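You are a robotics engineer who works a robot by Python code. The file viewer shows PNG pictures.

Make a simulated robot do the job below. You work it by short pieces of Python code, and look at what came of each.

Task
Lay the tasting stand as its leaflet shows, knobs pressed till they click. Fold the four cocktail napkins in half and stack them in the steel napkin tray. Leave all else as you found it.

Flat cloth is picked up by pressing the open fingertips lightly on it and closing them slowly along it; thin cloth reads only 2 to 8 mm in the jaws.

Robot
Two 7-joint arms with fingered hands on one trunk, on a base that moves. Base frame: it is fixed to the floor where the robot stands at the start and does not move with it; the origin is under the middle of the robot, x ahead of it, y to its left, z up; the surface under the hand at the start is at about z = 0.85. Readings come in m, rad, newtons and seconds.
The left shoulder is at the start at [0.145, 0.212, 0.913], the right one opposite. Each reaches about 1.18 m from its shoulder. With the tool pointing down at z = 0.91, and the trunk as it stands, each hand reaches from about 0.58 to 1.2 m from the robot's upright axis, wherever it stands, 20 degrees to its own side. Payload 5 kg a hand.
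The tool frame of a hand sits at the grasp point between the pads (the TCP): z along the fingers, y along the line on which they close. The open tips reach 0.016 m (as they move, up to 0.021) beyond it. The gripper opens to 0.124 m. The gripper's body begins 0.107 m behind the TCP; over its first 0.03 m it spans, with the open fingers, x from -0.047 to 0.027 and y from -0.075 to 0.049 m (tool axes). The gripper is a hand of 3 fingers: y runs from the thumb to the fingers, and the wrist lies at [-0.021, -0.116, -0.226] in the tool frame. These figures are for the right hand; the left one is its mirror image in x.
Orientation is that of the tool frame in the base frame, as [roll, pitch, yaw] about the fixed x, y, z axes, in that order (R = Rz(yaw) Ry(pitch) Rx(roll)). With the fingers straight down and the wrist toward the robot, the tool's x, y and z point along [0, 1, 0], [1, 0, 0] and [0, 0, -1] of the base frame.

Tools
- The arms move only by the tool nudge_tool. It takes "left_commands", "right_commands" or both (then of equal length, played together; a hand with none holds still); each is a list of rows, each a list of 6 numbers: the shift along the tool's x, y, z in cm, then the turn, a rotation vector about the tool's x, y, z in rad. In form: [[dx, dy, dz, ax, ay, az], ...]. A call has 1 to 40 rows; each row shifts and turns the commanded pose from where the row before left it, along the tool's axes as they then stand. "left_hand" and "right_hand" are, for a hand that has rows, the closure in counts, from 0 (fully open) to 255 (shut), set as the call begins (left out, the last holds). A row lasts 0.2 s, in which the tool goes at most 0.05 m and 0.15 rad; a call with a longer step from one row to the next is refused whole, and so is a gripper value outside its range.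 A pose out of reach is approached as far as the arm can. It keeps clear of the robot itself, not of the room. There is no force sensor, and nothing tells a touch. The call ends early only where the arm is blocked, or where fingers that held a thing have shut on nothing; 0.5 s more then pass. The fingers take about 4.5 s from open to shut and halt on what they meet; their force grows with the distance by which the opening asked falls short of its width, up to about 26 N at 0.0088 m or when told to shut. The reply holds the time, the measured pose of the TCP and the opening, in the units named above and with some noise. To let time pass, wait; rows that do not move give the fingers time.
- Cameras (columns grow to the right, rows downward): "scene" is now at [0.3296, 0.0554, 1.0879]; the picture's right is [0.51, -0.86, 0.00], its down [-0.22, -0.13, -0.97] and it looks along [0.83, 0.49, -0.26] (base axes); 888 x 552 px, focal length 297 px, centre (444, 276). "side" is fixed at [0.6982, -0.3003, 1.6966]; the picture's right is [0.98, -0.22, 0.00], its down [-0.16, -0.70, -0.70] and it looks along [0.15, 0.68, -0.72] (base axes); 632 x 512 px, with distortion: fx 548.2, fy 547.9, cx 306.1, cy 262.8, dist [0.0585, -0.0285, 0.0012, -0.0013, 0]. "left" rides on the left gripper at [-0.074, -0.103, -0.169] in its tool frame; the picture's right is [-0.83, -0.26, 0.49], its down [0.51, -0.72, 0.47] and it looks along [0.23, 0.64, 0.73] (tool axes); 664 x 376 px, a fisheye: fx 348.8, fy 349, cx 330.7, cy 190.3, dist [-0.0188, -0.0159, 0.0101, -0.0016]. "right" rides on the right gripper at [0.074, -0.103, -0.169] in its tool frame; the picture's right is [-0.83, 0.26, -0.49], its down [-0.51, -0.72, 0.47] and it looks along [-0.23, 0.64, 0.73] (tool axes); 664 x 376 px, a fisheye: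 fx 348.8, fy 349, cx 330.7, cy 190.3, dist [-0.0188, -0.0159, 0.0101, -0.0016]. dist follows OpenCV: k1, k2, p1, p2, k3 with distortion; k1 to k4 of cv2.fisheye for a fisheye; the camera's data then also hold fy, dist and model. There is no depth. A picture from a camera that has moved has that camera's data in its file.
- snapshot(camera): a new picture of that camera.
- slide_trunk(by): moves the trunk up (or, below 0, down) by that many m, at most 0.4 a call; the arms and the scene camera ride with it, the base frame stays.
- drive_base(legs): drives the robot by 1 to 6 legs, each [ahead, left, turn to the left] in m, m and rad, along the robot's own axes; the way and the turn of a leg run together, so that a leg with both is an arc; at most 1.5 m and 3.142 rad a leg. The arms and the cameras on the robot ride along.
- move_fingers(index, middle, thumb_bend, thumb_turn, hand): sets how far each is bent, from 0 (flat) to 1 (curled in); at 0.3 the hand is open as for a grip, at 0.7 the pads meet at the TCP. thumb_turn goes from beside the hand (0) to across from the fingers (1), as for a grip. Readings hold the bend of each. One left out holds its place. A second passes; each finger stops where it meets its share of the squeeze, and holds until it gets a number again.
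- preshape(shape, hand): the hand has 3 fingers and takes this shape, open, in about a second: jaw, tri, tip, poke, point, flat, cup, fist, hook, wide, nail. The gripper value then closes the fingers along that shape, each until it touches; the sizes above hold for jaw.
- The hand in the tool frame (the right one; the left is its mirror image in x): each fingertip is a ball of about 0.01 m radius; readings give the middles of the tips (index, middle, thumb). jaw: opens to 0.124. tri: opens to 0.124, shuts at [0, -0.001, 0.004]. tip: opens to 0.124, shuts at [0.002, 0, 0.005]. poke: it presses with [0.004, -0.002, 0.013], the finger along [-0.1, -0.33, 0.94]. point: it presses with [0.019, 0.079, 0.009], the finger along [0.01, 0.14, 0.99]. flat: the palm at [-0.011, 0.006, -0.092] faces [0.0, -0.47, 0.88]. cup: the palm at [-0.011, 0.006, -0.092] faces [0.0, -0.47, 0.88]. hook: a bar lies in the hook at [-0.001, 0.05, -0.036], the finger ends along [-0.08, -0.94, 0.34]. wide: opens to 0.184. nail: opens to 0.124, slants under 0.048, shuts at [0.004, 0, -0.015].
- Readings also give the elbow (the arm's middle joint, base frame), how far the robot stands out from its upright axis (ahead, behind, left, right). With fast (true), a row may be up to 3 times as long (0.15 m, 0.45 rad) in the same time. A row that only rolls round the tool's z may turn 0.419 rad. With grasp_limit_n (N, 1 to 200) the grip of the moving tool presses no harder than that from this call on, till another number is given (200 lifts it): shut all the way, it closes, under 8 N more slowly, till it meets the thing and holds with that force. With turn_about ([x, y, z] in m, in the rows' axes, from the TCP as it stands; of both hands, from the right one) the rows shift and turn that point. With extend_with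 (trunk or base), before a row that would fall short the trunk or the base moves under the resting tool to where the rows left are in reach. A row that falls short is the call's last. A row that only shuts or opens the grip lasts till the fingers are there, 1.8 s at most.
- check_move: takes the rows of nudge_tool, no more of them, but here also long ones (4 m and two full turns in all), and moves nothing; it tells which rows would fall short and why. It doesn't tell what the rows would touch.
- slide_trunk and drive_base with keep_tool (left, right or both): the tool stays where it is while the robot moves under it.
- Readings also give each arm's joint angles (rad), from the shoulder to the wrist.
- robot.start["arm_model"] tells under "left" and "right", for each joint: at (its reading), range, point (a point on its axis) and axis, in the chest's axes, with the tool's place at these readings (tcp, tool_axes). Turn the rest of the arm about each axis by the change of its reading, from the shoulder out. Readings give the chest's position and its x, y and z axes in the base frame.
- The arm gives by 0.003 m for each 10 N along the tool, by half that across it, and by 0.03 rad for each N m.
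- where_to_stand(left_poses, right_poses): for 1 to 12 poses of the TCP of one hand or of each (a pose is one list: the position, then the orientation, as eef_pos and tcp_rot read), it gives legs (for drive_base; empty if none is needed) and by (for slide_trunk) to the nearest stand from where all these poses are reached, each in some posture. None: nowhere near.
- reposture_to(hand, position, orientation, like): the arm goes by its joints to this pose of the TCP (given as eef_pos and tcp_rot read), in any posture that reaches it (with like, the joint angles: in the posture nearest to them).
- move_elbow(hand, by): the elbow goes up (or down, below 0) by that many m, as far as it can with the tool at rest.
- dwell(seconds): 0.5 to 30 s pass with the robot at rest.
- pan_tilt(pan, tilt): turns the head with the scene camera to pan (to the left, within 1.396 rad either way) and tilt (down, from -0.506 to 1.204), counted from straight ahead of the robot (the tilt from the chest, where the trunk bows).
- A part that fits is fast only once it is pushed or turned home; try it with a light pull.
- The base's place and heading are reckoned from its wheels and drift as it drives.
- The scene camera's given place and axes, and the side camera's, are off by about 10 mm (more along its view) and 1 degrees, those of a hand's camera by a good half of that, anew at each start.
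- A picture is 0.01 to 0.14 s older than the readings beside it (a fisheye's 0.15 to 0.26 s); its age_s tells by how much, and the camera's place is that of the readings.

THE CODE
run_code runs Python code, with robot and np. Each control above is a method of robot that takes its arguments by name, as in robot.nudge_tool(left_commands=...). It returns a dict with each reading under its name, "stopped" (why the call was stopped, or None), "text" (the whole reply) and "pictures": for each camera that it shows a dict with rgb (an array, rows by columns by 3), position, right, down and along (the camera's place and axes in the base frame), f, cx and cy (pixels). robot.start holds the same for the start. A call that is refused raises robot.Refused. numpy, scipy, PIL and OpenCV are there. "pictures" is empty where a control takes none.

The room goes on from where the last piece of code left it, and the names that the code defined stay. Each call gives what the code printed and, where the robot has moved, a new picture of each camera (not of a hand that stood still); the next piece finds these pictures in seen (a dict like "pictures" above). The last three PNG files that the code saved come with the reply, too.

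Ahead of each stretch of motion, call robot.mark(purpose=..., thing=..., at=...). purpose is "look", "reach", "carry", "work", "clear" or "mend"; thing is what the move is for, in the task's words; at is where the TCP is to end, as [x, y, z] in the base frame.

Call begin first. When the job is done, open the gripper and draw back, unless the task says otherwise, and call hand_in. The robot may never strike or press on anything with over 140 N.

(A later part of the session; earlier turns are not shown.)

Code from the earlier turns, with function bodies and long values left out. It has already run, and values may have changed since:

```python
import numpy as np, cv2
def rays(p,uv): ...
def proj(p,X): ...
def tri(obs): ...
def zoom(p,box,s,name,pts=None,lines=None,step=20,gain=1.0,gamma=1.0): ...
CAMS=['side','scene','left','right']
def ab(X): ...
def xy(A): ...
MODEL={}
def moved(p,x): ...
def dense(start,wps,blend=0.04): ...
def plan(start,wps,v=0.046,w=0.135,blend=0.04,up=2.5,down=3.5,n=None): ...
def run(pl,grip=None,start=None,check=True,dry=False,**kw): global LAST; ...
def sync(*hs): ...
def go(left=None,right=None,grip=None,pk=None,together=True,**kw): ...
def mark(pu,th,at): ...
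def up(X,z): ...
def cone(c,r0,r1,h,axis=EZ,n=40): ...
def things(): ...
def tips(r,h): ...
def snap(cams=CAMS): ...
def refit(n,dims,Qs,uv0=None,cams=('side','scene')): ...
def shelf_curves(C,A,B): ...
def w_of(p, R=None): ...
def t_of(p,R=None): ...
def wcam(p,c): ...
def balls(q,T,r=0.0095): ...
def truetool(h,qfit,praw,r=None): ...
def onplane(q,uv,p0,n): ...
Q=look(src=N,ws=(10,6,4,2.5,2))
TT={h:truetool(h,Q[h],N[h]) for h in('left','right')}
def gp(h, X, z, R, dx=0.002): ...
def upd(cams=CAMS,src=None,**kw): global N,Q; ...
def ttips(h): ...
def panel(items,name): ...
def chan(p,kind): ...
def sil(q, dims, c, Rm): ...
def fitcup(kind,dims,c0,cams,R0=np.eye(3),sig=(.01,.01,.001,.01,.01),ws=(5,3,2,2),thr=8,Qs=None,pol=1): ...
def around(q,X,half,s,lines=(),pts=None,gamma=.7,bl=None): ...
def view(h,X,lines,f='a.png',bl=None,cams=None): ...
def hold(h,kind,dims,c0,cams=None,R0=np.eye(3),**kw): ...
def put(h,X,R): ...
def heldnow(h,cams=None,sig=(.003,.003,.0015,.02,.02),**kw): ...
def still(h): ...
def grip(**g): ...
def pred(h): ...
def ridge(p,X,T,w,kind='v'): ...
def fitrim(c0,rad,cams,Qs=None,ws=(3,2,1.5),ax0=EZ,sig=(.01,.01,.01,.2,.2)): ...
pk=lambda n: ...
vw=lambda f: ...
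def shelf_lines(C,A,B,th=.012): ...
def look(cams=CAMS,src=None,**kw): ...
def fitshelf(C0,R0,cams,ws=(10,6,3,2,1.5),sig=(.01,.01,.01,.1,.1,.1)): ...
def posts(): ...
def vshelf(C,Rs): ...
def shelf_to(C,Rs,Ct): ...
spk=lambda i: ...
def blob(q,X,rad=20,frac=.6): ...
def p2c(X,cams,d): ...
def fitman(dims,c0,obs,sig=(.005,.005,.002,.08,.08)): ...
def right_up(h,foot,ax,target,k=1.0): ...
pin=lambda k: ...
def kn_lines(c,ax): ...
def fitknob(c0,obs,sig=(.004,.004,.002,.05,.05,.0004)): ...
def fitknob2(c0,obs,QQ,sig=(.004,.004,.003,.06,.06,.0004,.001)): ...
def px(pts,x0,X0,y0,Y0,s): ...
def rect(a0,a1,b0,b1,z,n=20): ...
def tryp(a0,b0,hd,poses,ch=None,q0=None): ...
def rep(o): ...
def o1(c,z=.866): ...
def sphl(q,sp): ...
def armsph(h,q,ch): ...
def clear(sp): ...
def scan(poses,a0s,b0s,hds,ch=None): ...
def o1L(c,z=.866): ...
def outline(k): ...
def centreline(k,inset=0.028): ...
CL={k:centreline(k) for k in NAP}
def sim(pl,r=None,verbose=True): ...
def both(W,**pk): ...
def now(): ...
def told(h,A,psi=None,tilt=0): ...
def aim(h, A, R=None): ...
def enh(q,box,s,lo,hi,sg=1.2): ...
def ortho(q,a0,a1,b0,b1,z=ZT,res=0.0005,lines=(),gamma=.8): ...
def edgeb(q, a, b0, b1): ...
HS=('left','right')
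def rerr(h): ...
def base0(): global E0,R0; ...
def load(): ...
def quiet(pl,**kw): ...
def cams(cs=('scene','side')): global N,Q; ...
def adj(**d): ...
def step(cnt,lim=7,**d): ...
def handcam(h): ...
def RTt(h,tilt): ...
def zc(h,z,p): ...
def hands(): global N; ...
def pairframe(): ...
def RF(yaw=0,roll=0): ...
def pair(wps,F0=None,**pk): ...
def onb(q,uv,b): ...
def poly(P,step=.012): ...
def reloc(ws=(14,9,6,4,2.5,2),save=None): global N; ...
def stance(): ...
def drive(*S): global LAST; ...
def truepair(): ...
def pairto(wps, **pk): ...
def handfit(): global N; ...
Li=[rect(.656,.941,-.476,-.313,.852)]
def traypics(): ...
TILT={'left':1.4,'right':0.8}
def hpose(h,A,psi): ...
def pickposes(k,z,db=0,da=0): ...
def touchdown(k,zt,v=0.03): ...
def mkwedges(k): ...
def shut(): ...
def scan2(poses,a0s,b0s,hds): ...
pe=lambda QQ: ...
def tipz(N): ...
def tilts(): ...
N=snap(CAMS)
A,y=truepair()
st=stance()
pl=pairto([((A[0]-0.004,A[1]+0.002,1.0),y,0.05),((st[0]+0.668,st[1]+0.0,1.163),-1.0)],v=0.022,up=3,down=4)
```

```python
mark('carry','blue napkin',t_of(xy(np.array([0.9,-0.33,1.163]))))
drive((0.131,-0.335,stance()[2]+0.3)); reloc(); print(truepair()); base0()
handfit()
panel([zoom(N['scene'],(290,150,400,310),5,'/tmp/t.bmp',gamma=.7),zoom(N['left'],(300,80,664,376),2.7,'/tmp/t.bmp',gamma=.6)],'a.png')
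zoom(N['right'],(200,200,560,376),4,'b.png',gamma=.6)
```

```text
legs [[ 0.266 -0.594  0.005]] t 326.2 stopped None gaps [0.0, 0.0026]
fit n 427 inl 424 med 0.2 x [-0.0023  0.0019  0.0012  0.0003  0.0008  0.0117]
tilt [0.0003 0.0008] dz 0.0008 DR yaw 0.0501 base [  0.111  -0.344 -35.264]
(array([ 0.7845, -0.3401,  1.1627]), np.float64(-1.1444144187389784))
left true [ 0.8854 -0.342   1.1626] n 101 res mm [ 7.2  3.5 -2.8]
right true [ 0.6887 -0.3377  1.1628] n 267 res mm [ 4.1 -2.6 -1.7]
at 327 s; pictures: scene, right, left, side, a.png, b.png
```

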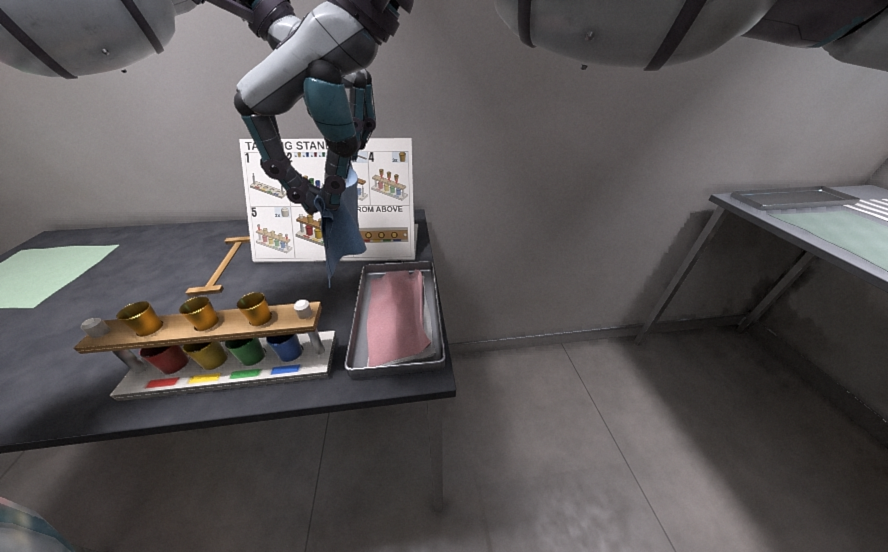

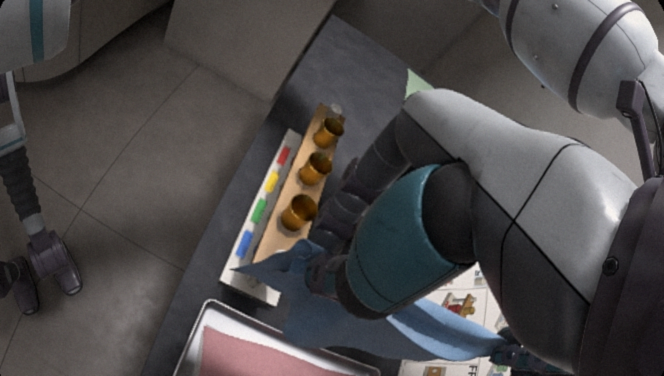

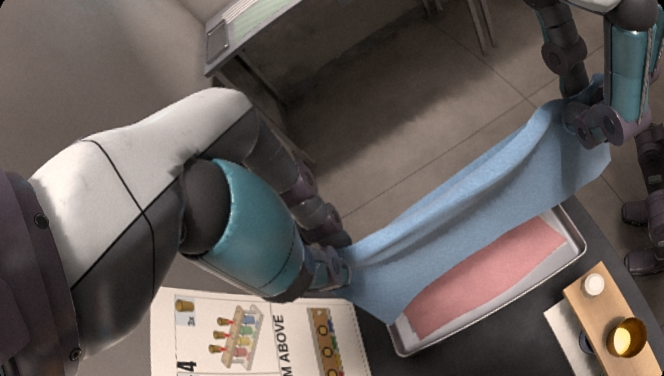

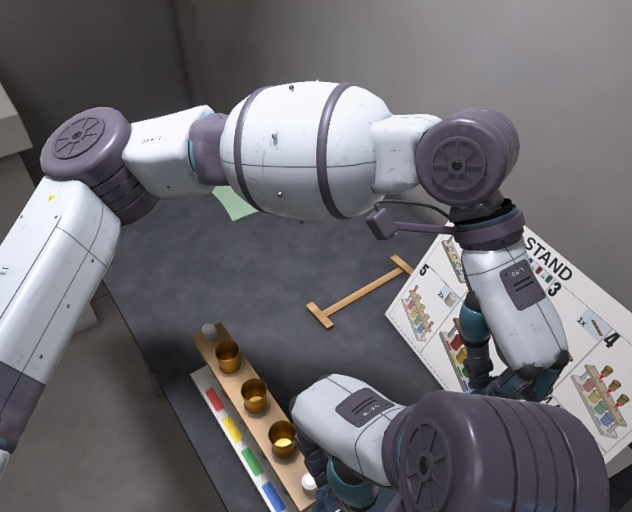

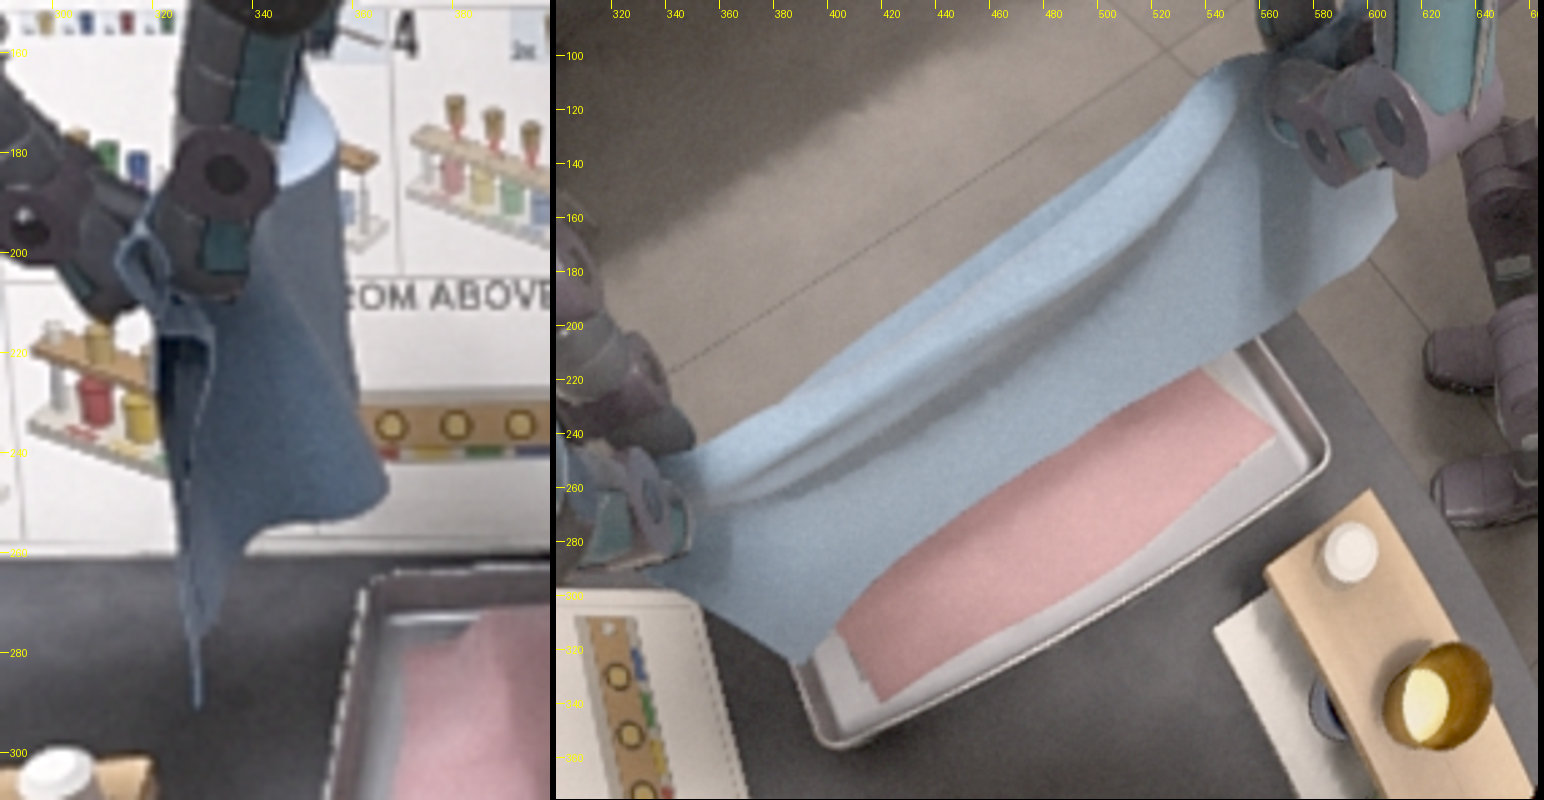

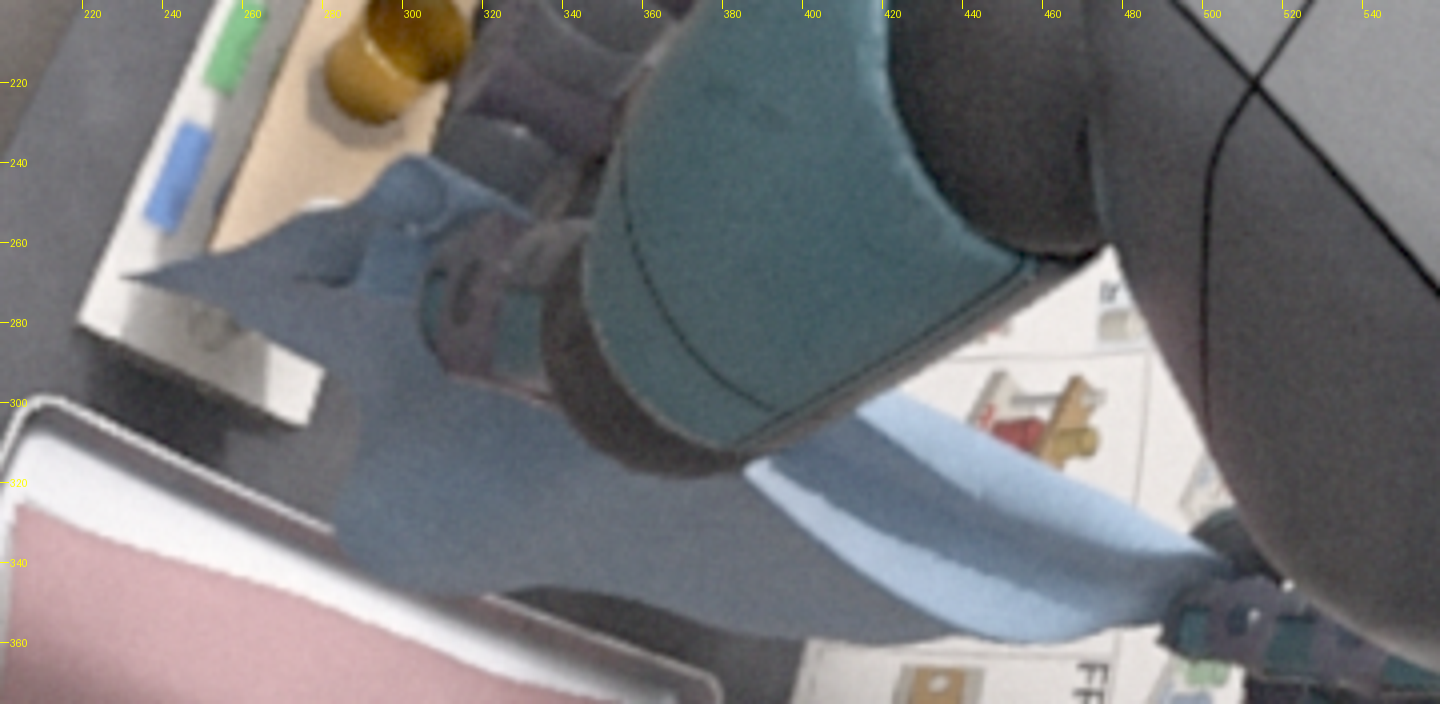

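```python
X,e=tri([(Q['scene'],(329,291)),(Q['right'],(229,268.5))]); print('near corner',ab(X),e,ab(X-TT['right'][0]))
X,e=tri([(Q['scene'],(329,291)),(Q['left'],(610.5,160))]); print('near corner',ab(X),e,ab(X-TT['right'][0]))
X,e=tri([(Q['scene'],(366.5,248)),(Q['right'],(288,340))]); print('bulge',ab(X),e,ab(X-TT['right'][0]))
r=rays(Q['left'],np.array([(390,325.)]))[0]; o=Q['left']['position']
for t in np.arange(.27,.34,.01): X=o+r*t; print(ab(X-TT['left'][0]),round(np.linalg.norm(X-TT['left'][0]),4),proj(Q['scene'],X))
```

```text
near corner [ 0.6479 -0.3329  1.0568] [array([-0.2, -0. ]), array([-0.1,  0.2])] [-0.0408  0.0047 -0.1061]
near corner [ 0.6481 -0.333   1.0565] [array([-0.1,  0. ]), array([-0.1, -0. ])] [-0.0406  0.0047 -0.1063]
bulge [ 0.7104 -0.3765  1.0776] [array([-1.1, -0.1]), array([-0.6,  1.7])] [ 0.0216 -0.0388 -0.0853]
[-0.0007  0.0355 -0.0769] 0.0847 [[333.8144 193.739 ]]
[ 0.0019  0.0328 -0.0862] 0.0922 [[336.7366 197.874 ]]
[ 0.0046  0.0301 -0.0954] 0.1002 [[339.5734 201.8882]]
[ 0.0072  0.0274 -0.1047] 0.1084 [[342.3286 205.7869]]
[ 0.0098  0.0247 -0.1139] 0.117 [[345.0056 209.5751]]
[ 0.0125  0.0219 -0.1232] 0.1258 [[347.6077 213.2572]]
[ 0.0151  0.0192 -0.1324] 0.1347 [[350.1381 216.8377]]
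[ 0.0178  0.0165 -0.1417] 0.1438 [[352.5996 220.3209]]
at 327 s; pictures: none, as the robot has not moved
```

```python
pl=pairto([((0.804,-0.340,1.05),-1.0,0.03),((0.804,-0.341,0.966),-1.0,0.012),((0.804,-0.388,0.922),-1.0,0.02),((0.804,-0.422,0.897),-0.8,0.01),((0.804,-0.438,0.8865),-0.8)],v=0.018,down=5); sim(pl)
mark('work','blue napkin',pl['left'][-1][0])
r=run(pl,dry=True)
```

```text
22 {'room': (np.float64(0.022), 'right', 'knobs16', 13), 'self': (np.float64(0.1), 14, 13, 21), 'lim': (np.float64(0.42), 'right', 2, 11)} {'left': array([0.71, 0.01, 1.26]), 'right': array([ 0.39, -0.88,  1.16])}
CHECK 22 every row is in reach
left fingertips at the last pose, as now bent (base frame): [[0.981, -0.151, 0.883], [1.003, -0.14, 0.884], [0.985, -0.131, 0.884]]
right fingertips at the last pose, as now bent (base frame): [[0.789, -0.184, 0.883], [0.813, -0.179, 0.885], [0.801, -0.2, 0.886]]
at 327 s; pictures: scene, side
```

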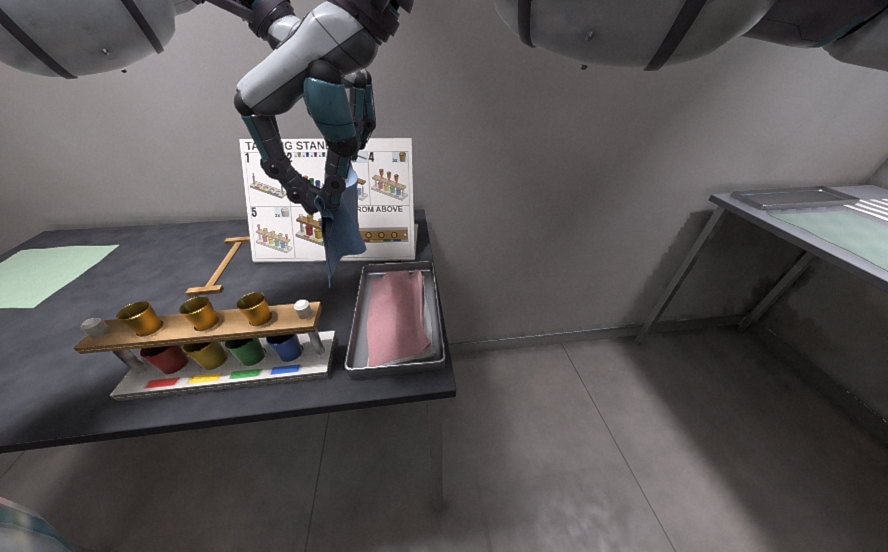

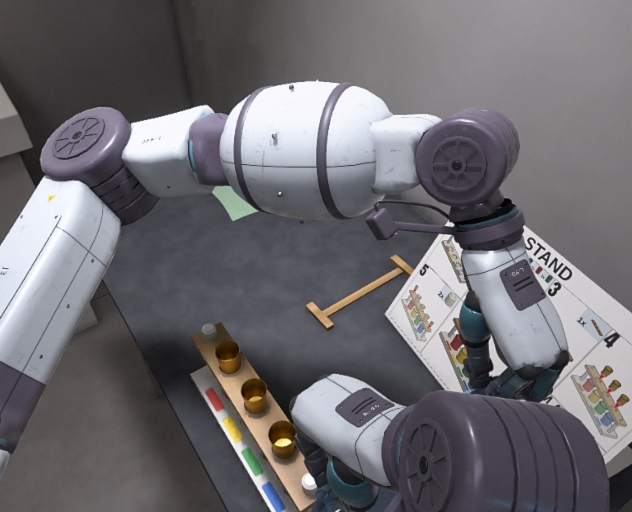

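```python
r=run(pl)
if r is not None: load(); now(); print(truepair()); handfit(); traypics()
```

```text
left n 22 t 331.7 at [ 0.8816 -0.4699  0.8891] err mm [ 0.2 -1.3 -0.1] rot [-0.002  0.004 -0.004] gap 0.0 elbow [0.71 0.01 1.27] q [-0.419, 1.976, 0.686, 1.792, 2.197, -0.672, -0.771]
right n 22 t 331.7 at [ 0.6878 -0.45    0.888 ] err mm [-0.7 -0.3 -0.3] rot [ 0.002 -0.    -0.006] gap 0.0026 elbow [ 0.39 -0.88  1.16] q [2.11, 0.171, -1.672, 1.689, 1.993, -0.972, -0.798]
left z 0.8891 press mm -0.1 roll -0.0017 gap 0.0 [[-0.0096, 0.0061, 0.0061], [0.0148, 0.001, 0.0051], [-0.0002, -0.0117, 0.0038]]
right z 0.8880 press mm -0.3 roll 0.002 gap 0.0026 [[0.0082, 0.0089, 0.0049], [-0.016, 0.0067, 0.0034], [0.0009, -0.01, 0.0017]]
left clear (np.float64(0.11719594869406334), 'stand14')
right clear (np.float64(0.07082866964613613), 'stand16')
(array([ 0.804 , -0.438 ,  0.8865]), np.float64(-0.8040222099793584))
left true [ 0.9    -0.4394  0.8883] n 7 res mm [ 2.   4.8 -0.8]
right true [ 0.7067 -0.4367  0.8854] n 259 res mm [ 3.3 -2.8 -2.6]
at 332 s; pictures: scene, right, left, side, a.png
```

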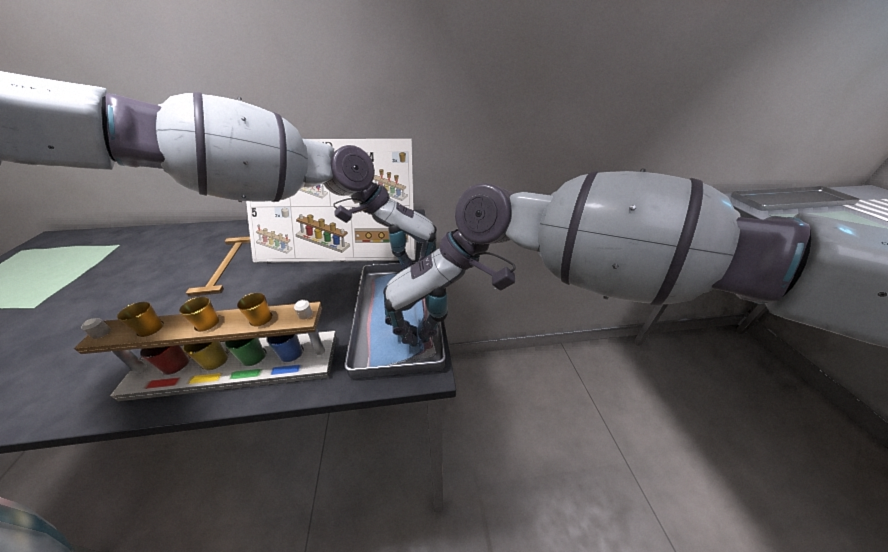

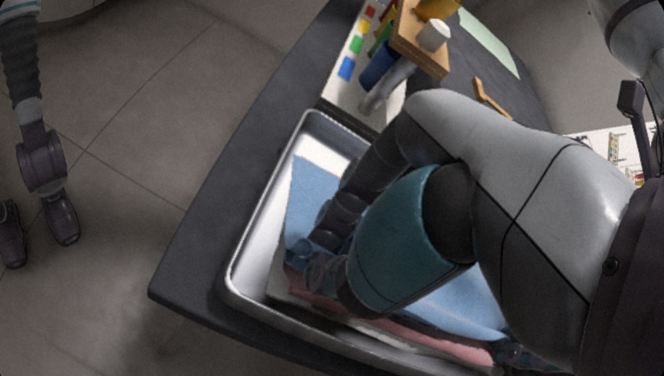

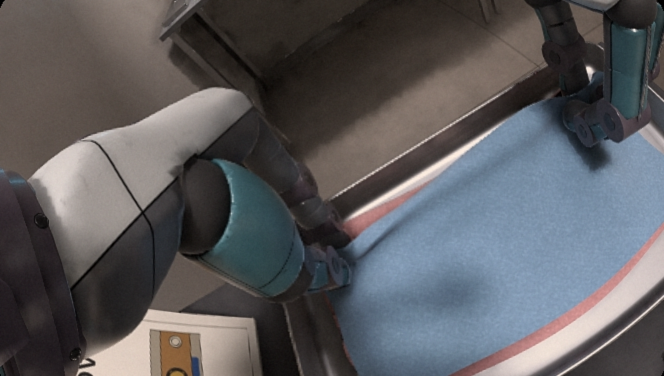

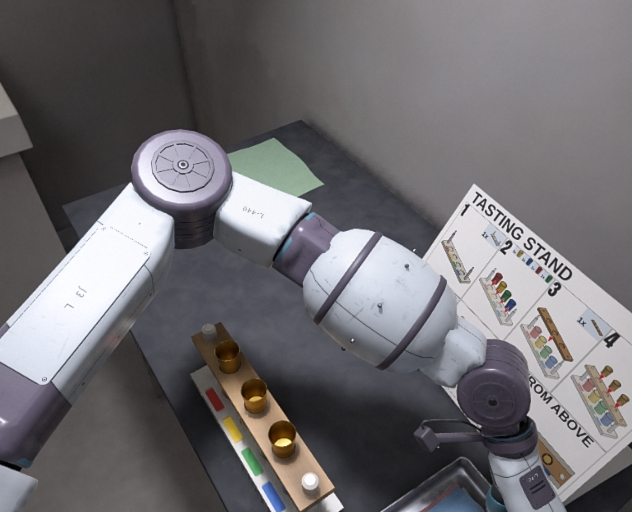

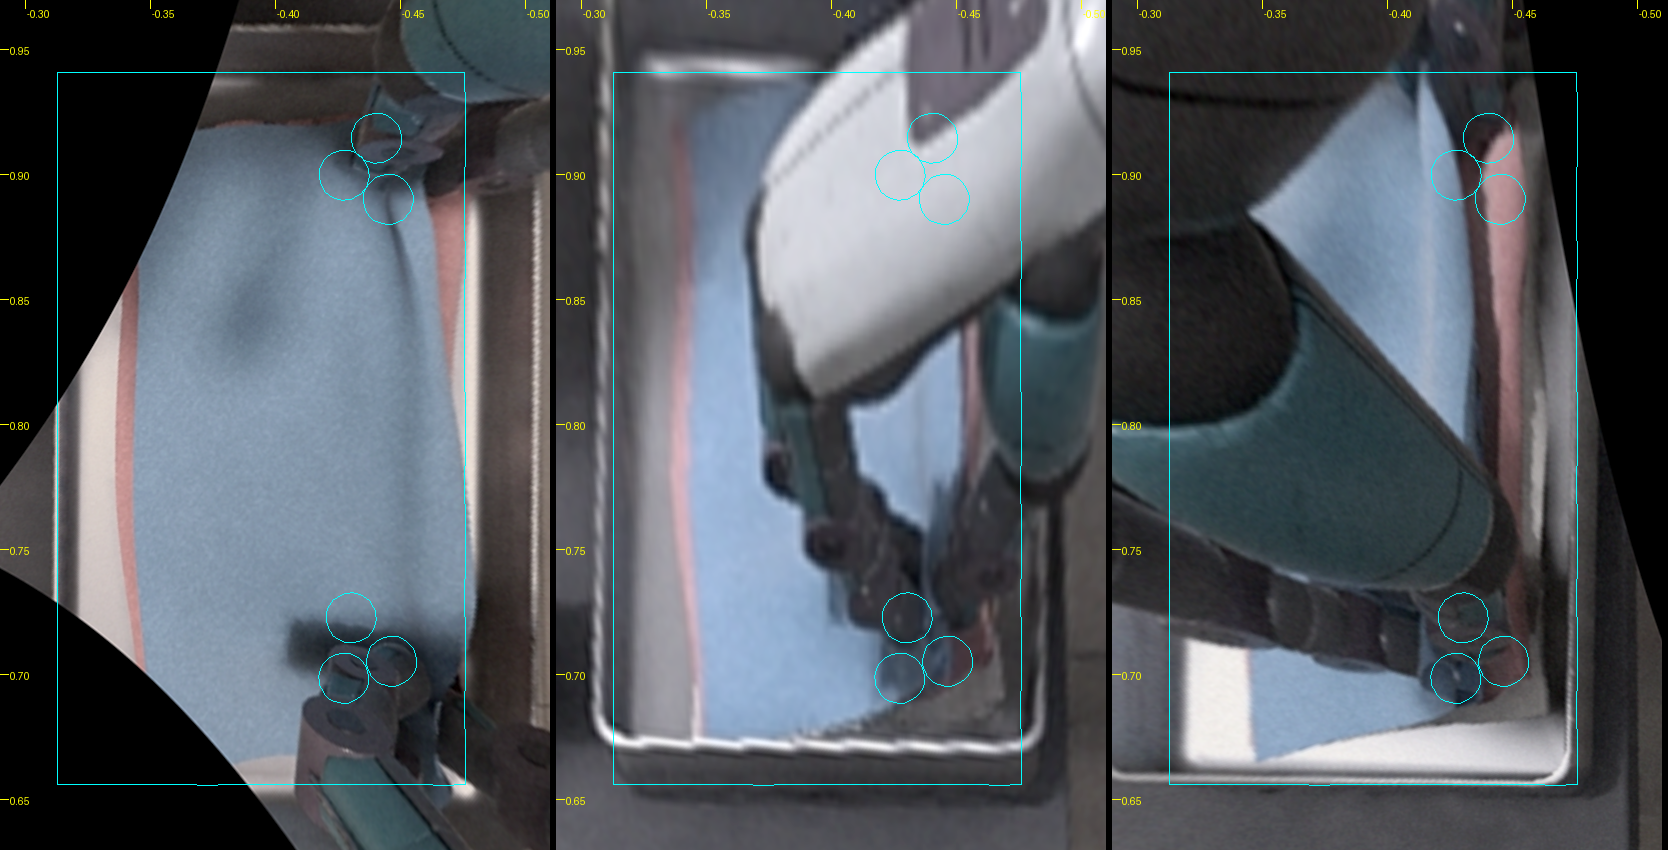

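```python
W=[((0.804,-0.453,0.899),-0.8,0.006),((0.804,-0.461,0.945),-0.8)]
pl=pairto(W,v=0.014,down=3)
mark('clear','blue napkin',pl['left'][-1][0])
r=quiet({h:still(h)*3 for h in HS},grip={h:218 for h in HS}); load()
if r['stopped']: sync(); base0(); pl=pairto(W,v=0.014,down=3)
r=run(pl)
if r['stopped']: sync(); base0()
handfit(); traypics()
```

```text
left z 0.8890 press mm -0.2 roll -0.0017 gap 0.0178 [[-0.0085, 0.0187, 0.0053], [0.0142, 0.0187, 0.0049], [-0.0005, -0.0206, 0.0027]]
right z 0.8880 press mm -0.3 roll 0.002 gap 0.0184 [[0.0072, 0.0195, 0.0046], [-0.0159, 0.0193, 0.0047], [-0.0001, -0.0195, 0.0027]]
left n 8 t 335.5 at [ 0.8797 -0.4924  0.9474] err mm [-0.6 -0.8 -0.3] rot [-0.002  0.004 -0.004] gap 0.0178 elbow [0.71 0.   1.29] q [-0.346, 2.014, 0.71, 1.789, 2.211, -0.737, -0.703]
right n 8 t 335.5 at [ 0.6865 -0.4731  0.9467] err mm [-0.9 -0.4 -0.1] rot [ 0.002 -0.002  0.003] gap 0.0184 elbow [ 0.37 -0.89  1.19] q [2.162, 0.211, -1.609, 1.696, 2.056, -1.052, -0.81]
left true [ 0.8987 -0.4627  0.947 ] n 14 res mm [ 1.6  4.  -0.4]
right true [ 0.7063 -0.46    0.9439] n 299 res mm [ 3.1 -2.9 -2.8]
at 336 s; pictures: scene, right, left, side, a.png
```

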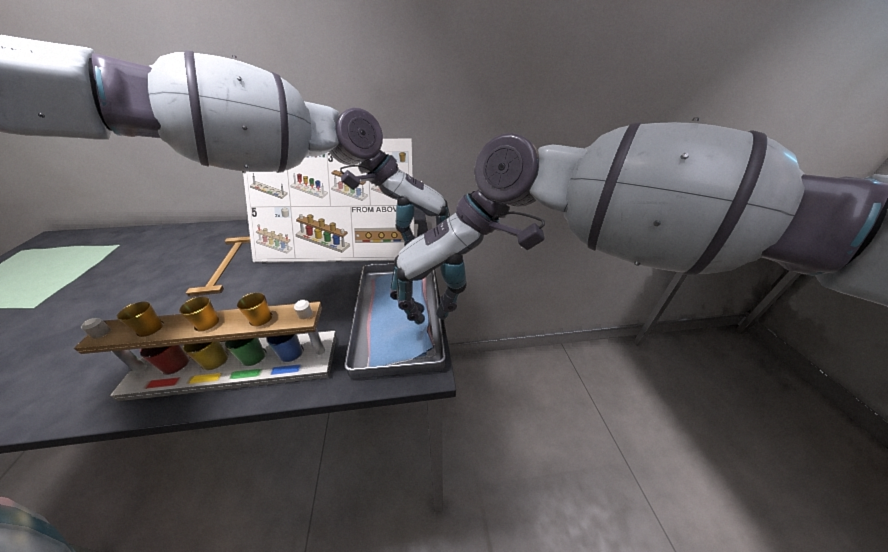

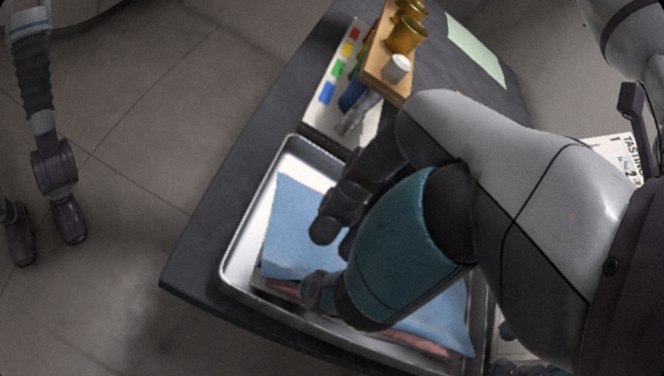

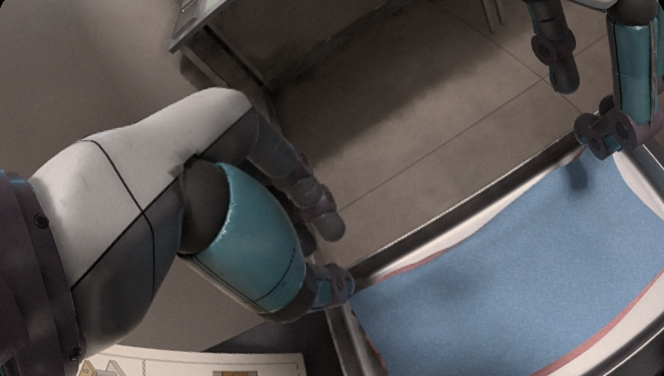

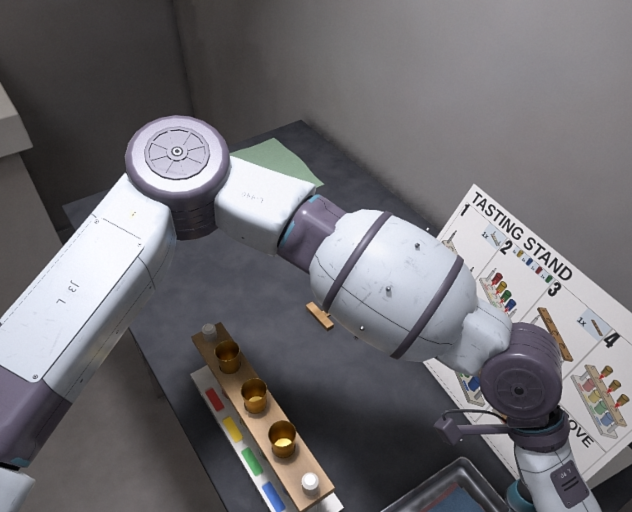

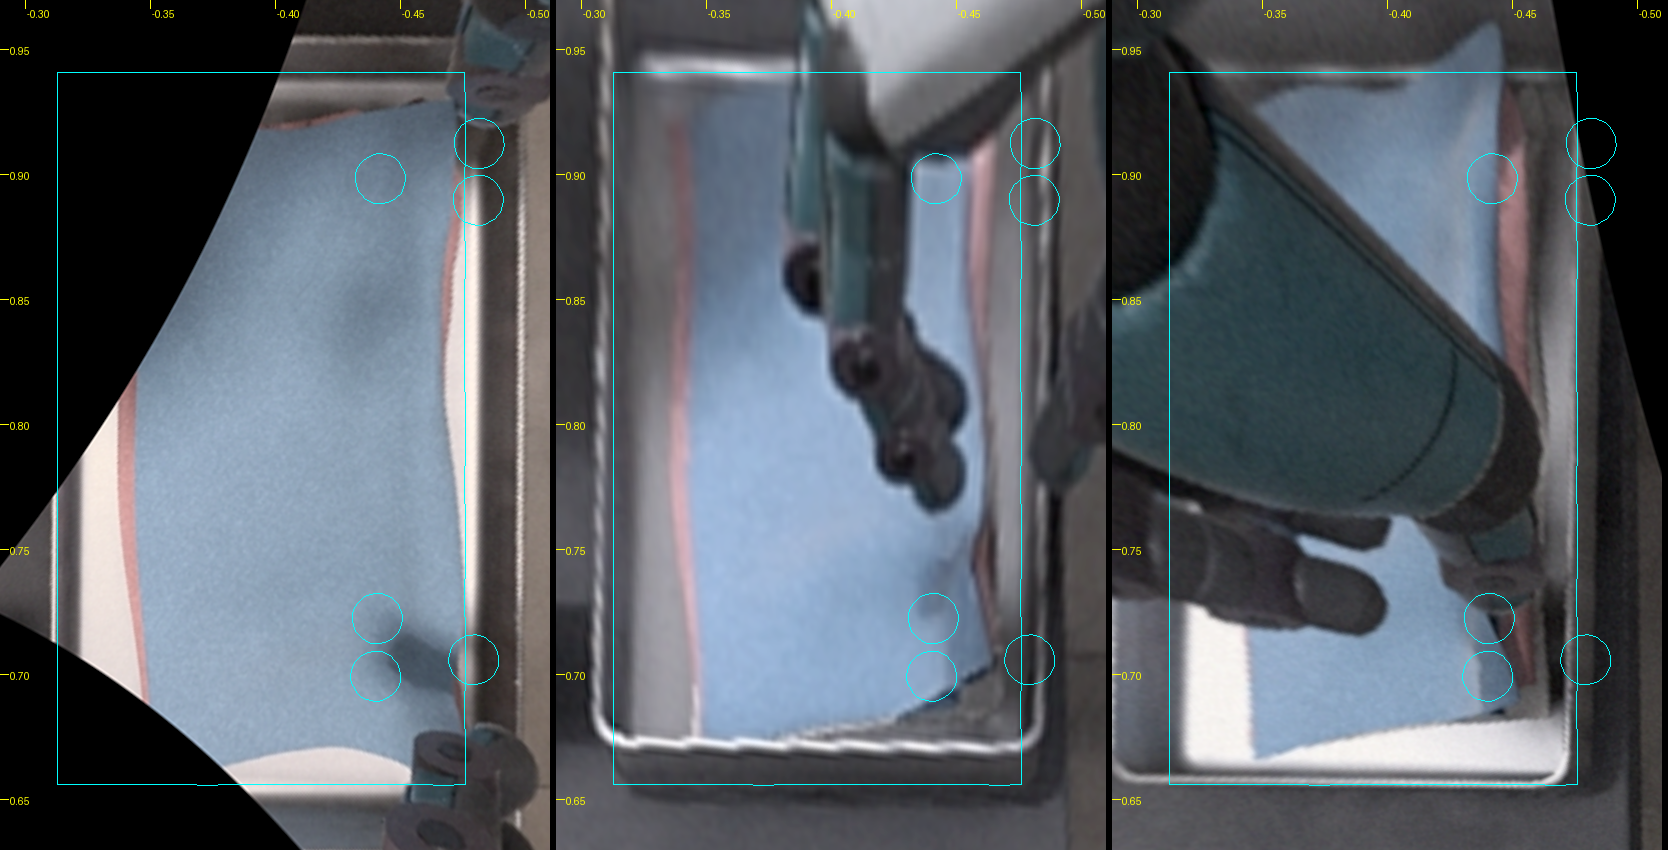

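```python
st=stance()
pl=pairto([((0.805,-0.457,1.0),-0.8,0.03),((st[0]+0.69,st[1]-0.10,1.075),-1.0)],v=0.04); sim(pl)
mark('reach','green napkin',pl['left'][-1][0])
r=run(pl,grip={h:112 for h in HS},grasp_limit_n=7)
if r is not None and not r['stopped']:
    now(); handfit(); panel([ortho(Q[c],.63,.97,-.51,-.29,z=.862,lines=Li,res=.0004,gamma=.8) for c in('left','scene','right')],'a.png')
    BLUEQ=dict(Q)
    for nm,uv in (('near',None),): pass
    mark('reach','green napkin',t_of(xy(np.array([1.04,0.47,1.075]))))
    drive((0.25,0.565,stance()[2]+0.8)); reloc(); print(truepair()); base0(); now()
    handfit()
    panel([ortho(Q[c],.88,1.22,.34,.68,lines=[MODEL['ngreen'][0]],res=.0006,gamma=.8) for c in('left','scene','side')],'b.png')
```

```text
7 {'room': (np.float64(0.109), 'right', 'knobs16', 0), 'self': (np.float64(0.1), 14, 13, 6), 'lim': (np.float64(0.55), 'left', 2, 0)} {'left': array([0.69, 0.02, 1.32]), 'right': array([ 0.38, -0.87,  1.26])}
left n 7 t 337.5 at [ 0.8779 -0.4761  1.0777] err mm [ 0.1 -1.1  0. ] rot [ 0.     0.002 -0.003] gap 0.0672 elbow [0.69 0.02 1.32] q [-0.154, 1.993, 0.756, 1.765, 2.25, -0.96, -0.637]
right n 7 t 337.5 at [ 0.6846 -0.4563  1.0764] err mm [-0.4 -0.8 -0.4] rot [ 0.     0.    -0.003] gap 0.0676 elbow [ 0.38 -0.88  1.26] q [2.309, 0.185, -1.503, 1.667, 2.178, -1.15, -0.733]
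left clear (np.float64(0.22729241217155888), 'brass1')
right clear (np.float64(0.1748795858869076), 'knobs16')
left true [ 0.9054 -0.4483  1.0776] n 43 res mm [10.9  2.2 -0.1]
right true [ 0.704  -0.4425  1.0746] n 286 res mm [ 3.5 -2.1 -1.8]
legs [[-0.407  0.825  0.014]] t 345.1 stopped None gaps [0.0672, 0.0676]
fit n 370 inl 367 med 0.21 x [ 0.0044  0.0034 -0.0003  0.0024  0.0005  0.0121]
tilt [0.0024 0.0005] dz -0.0002 DR yaw 0.0622 base [  0.256   0.588 -34.512]
(array([0.9456, 0.4912, 1.0749]), np.float64(-0.2892436758083345))
left clear (np.float64(0.16448229849071755), 'wall4')
right clear (np.float64(0.21859740165380342), 'brass3')
left true [1.047  0.4892 1.0772] n 124 res mm [ 7.3  2.1 -0.6]
right true [0.8479 0.493  1.0746] n 19 res mm [ 2.7 -1.6 -1.9]
at 345 s; pictures: scene, right, left, side, a.png, b.png
```

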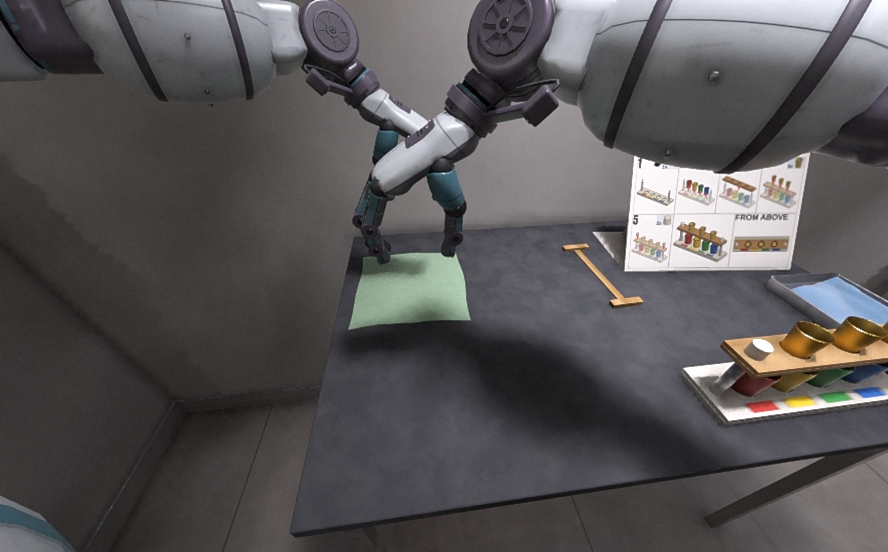

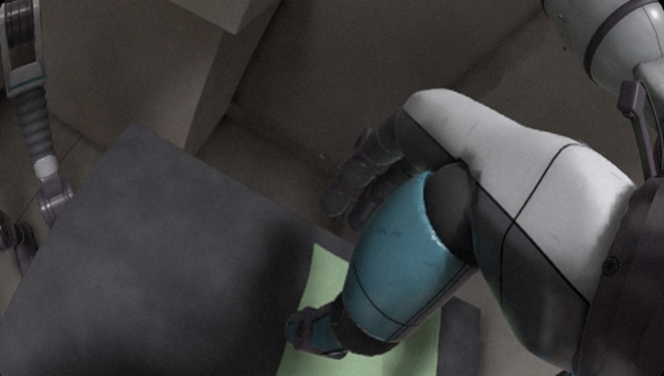

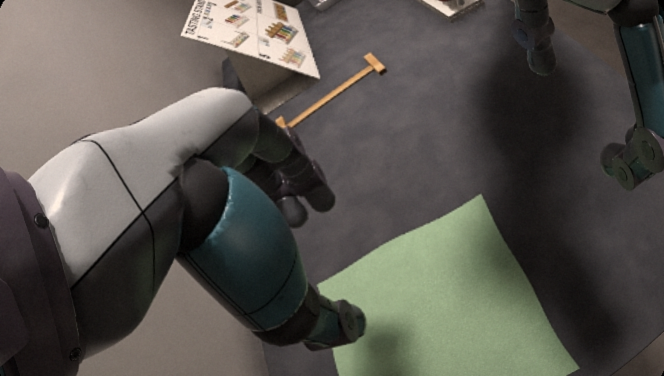

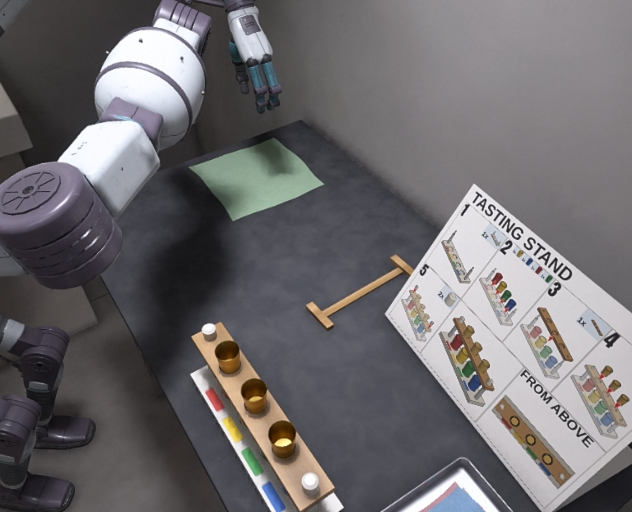

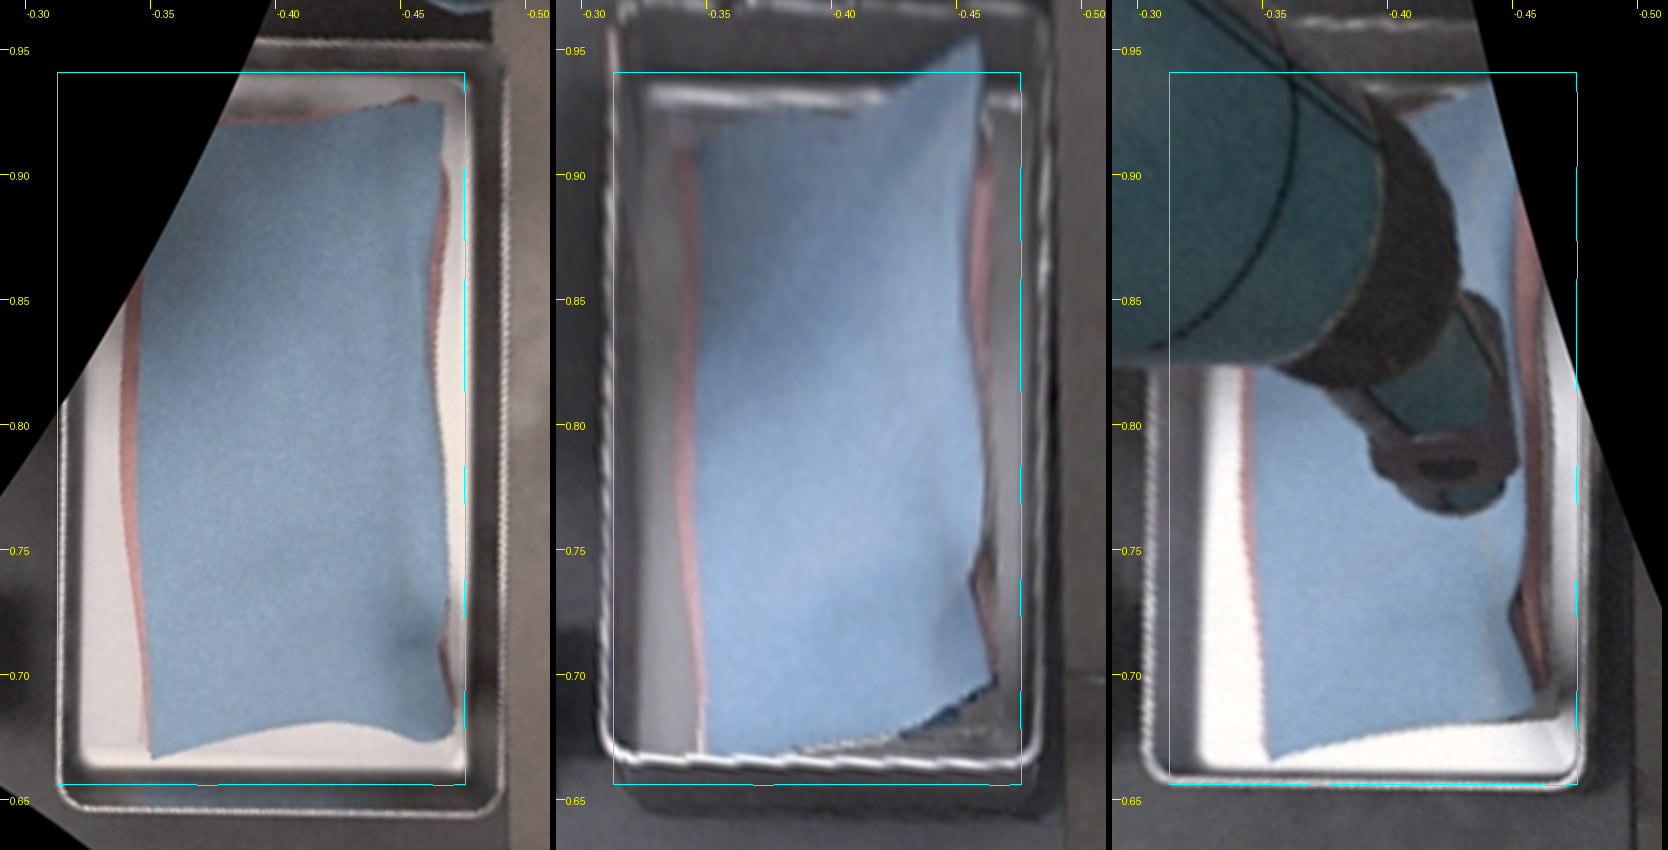

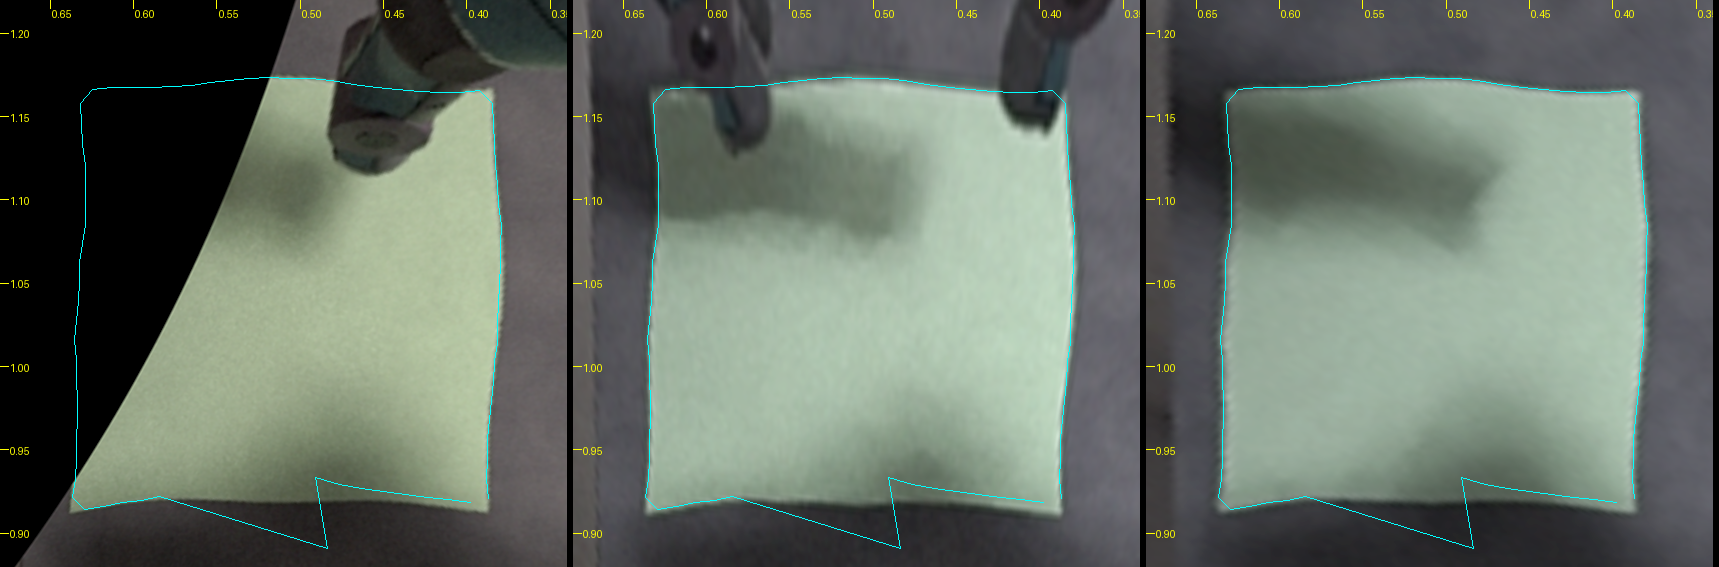

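```python
CL['green']=(np.array([0.9482,0.511]),np.array([1.1440,0.507]))
TILT.update(left=0.35,right=0.1)
wedges=mkwedges('green'); pe=lambda QQ:print(wedges(QQ))
pe(Q); MG=MODEL.pop('ngreen')
P=pickposes('green',0.865); mark('reach','green napkin',P['left'][0])
r=touchdown('green',{'left':0.8672,'right':0.8660},v=0.036); print(tilts())
N=snap(CAMS); panel(tipz(N),'b.png')
```

```text
{'NL': (635, 635), 'NR': (387, 387), 'FL': (633, 632), 'FR': (384, 384)}
11 {'room': (np.float64(0.063), 'left', 'wall4', 8), 'self': (np.float64(0.1), 14, 13, 4), 'lim': (np.float64(0.4), 'right', 2, 9)} {'left': array([0.92, 0.88, 1.25]), 'right': array([0.62, 0.11, 1.13])}
left n 11 t 347.8 at [1.1642 0.4539 0.8682] err mm [-0.5 -0.3  1. ] rot [-0.     0.002  0.004] gap 0.0672 elbow [0.92 0.89 1.24] q [-0.606, 2.058, 0.81, 1.482, 2.409, -0.77, -1.051]
right n 11 t 347.8 at [0.9718 0.4767 0.8666] err mm [-0.5  0.   0.6] rot [ 0.002 -0.     0.005] gap 0.0678 elbow [0.62 0.11 1.13] q [2.063, 0.002, -1.651, 1.347, 2.049, -1.058, -0.969]
left z 0.8682 press mm 1.0 roll -0.0003 gap 0.0672 [[-0.0081, 0.0446, 0.0048], [0.0149, 0.0439, 0.0052], [-0.0003, -0.0448, 0.0043]]
right z 0.8666 press mm 0.6 roll 0.0018 gap 0.0678 [[0.0082, 0.0436, 0.0041], [-0.0163, 0.0438, 0.0042], [-0.0001, -0.0454, 0.003]]
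left clear (np.float64(0.06423803713091575), 'wall4')
right clear (np.float64(0.11298983621729822), 'knobs3')
{'left': (0.38, -0.11), 'right': (0.21, 0.0)}
at 348 s; pictures: scene, right, left, side, b.png
```

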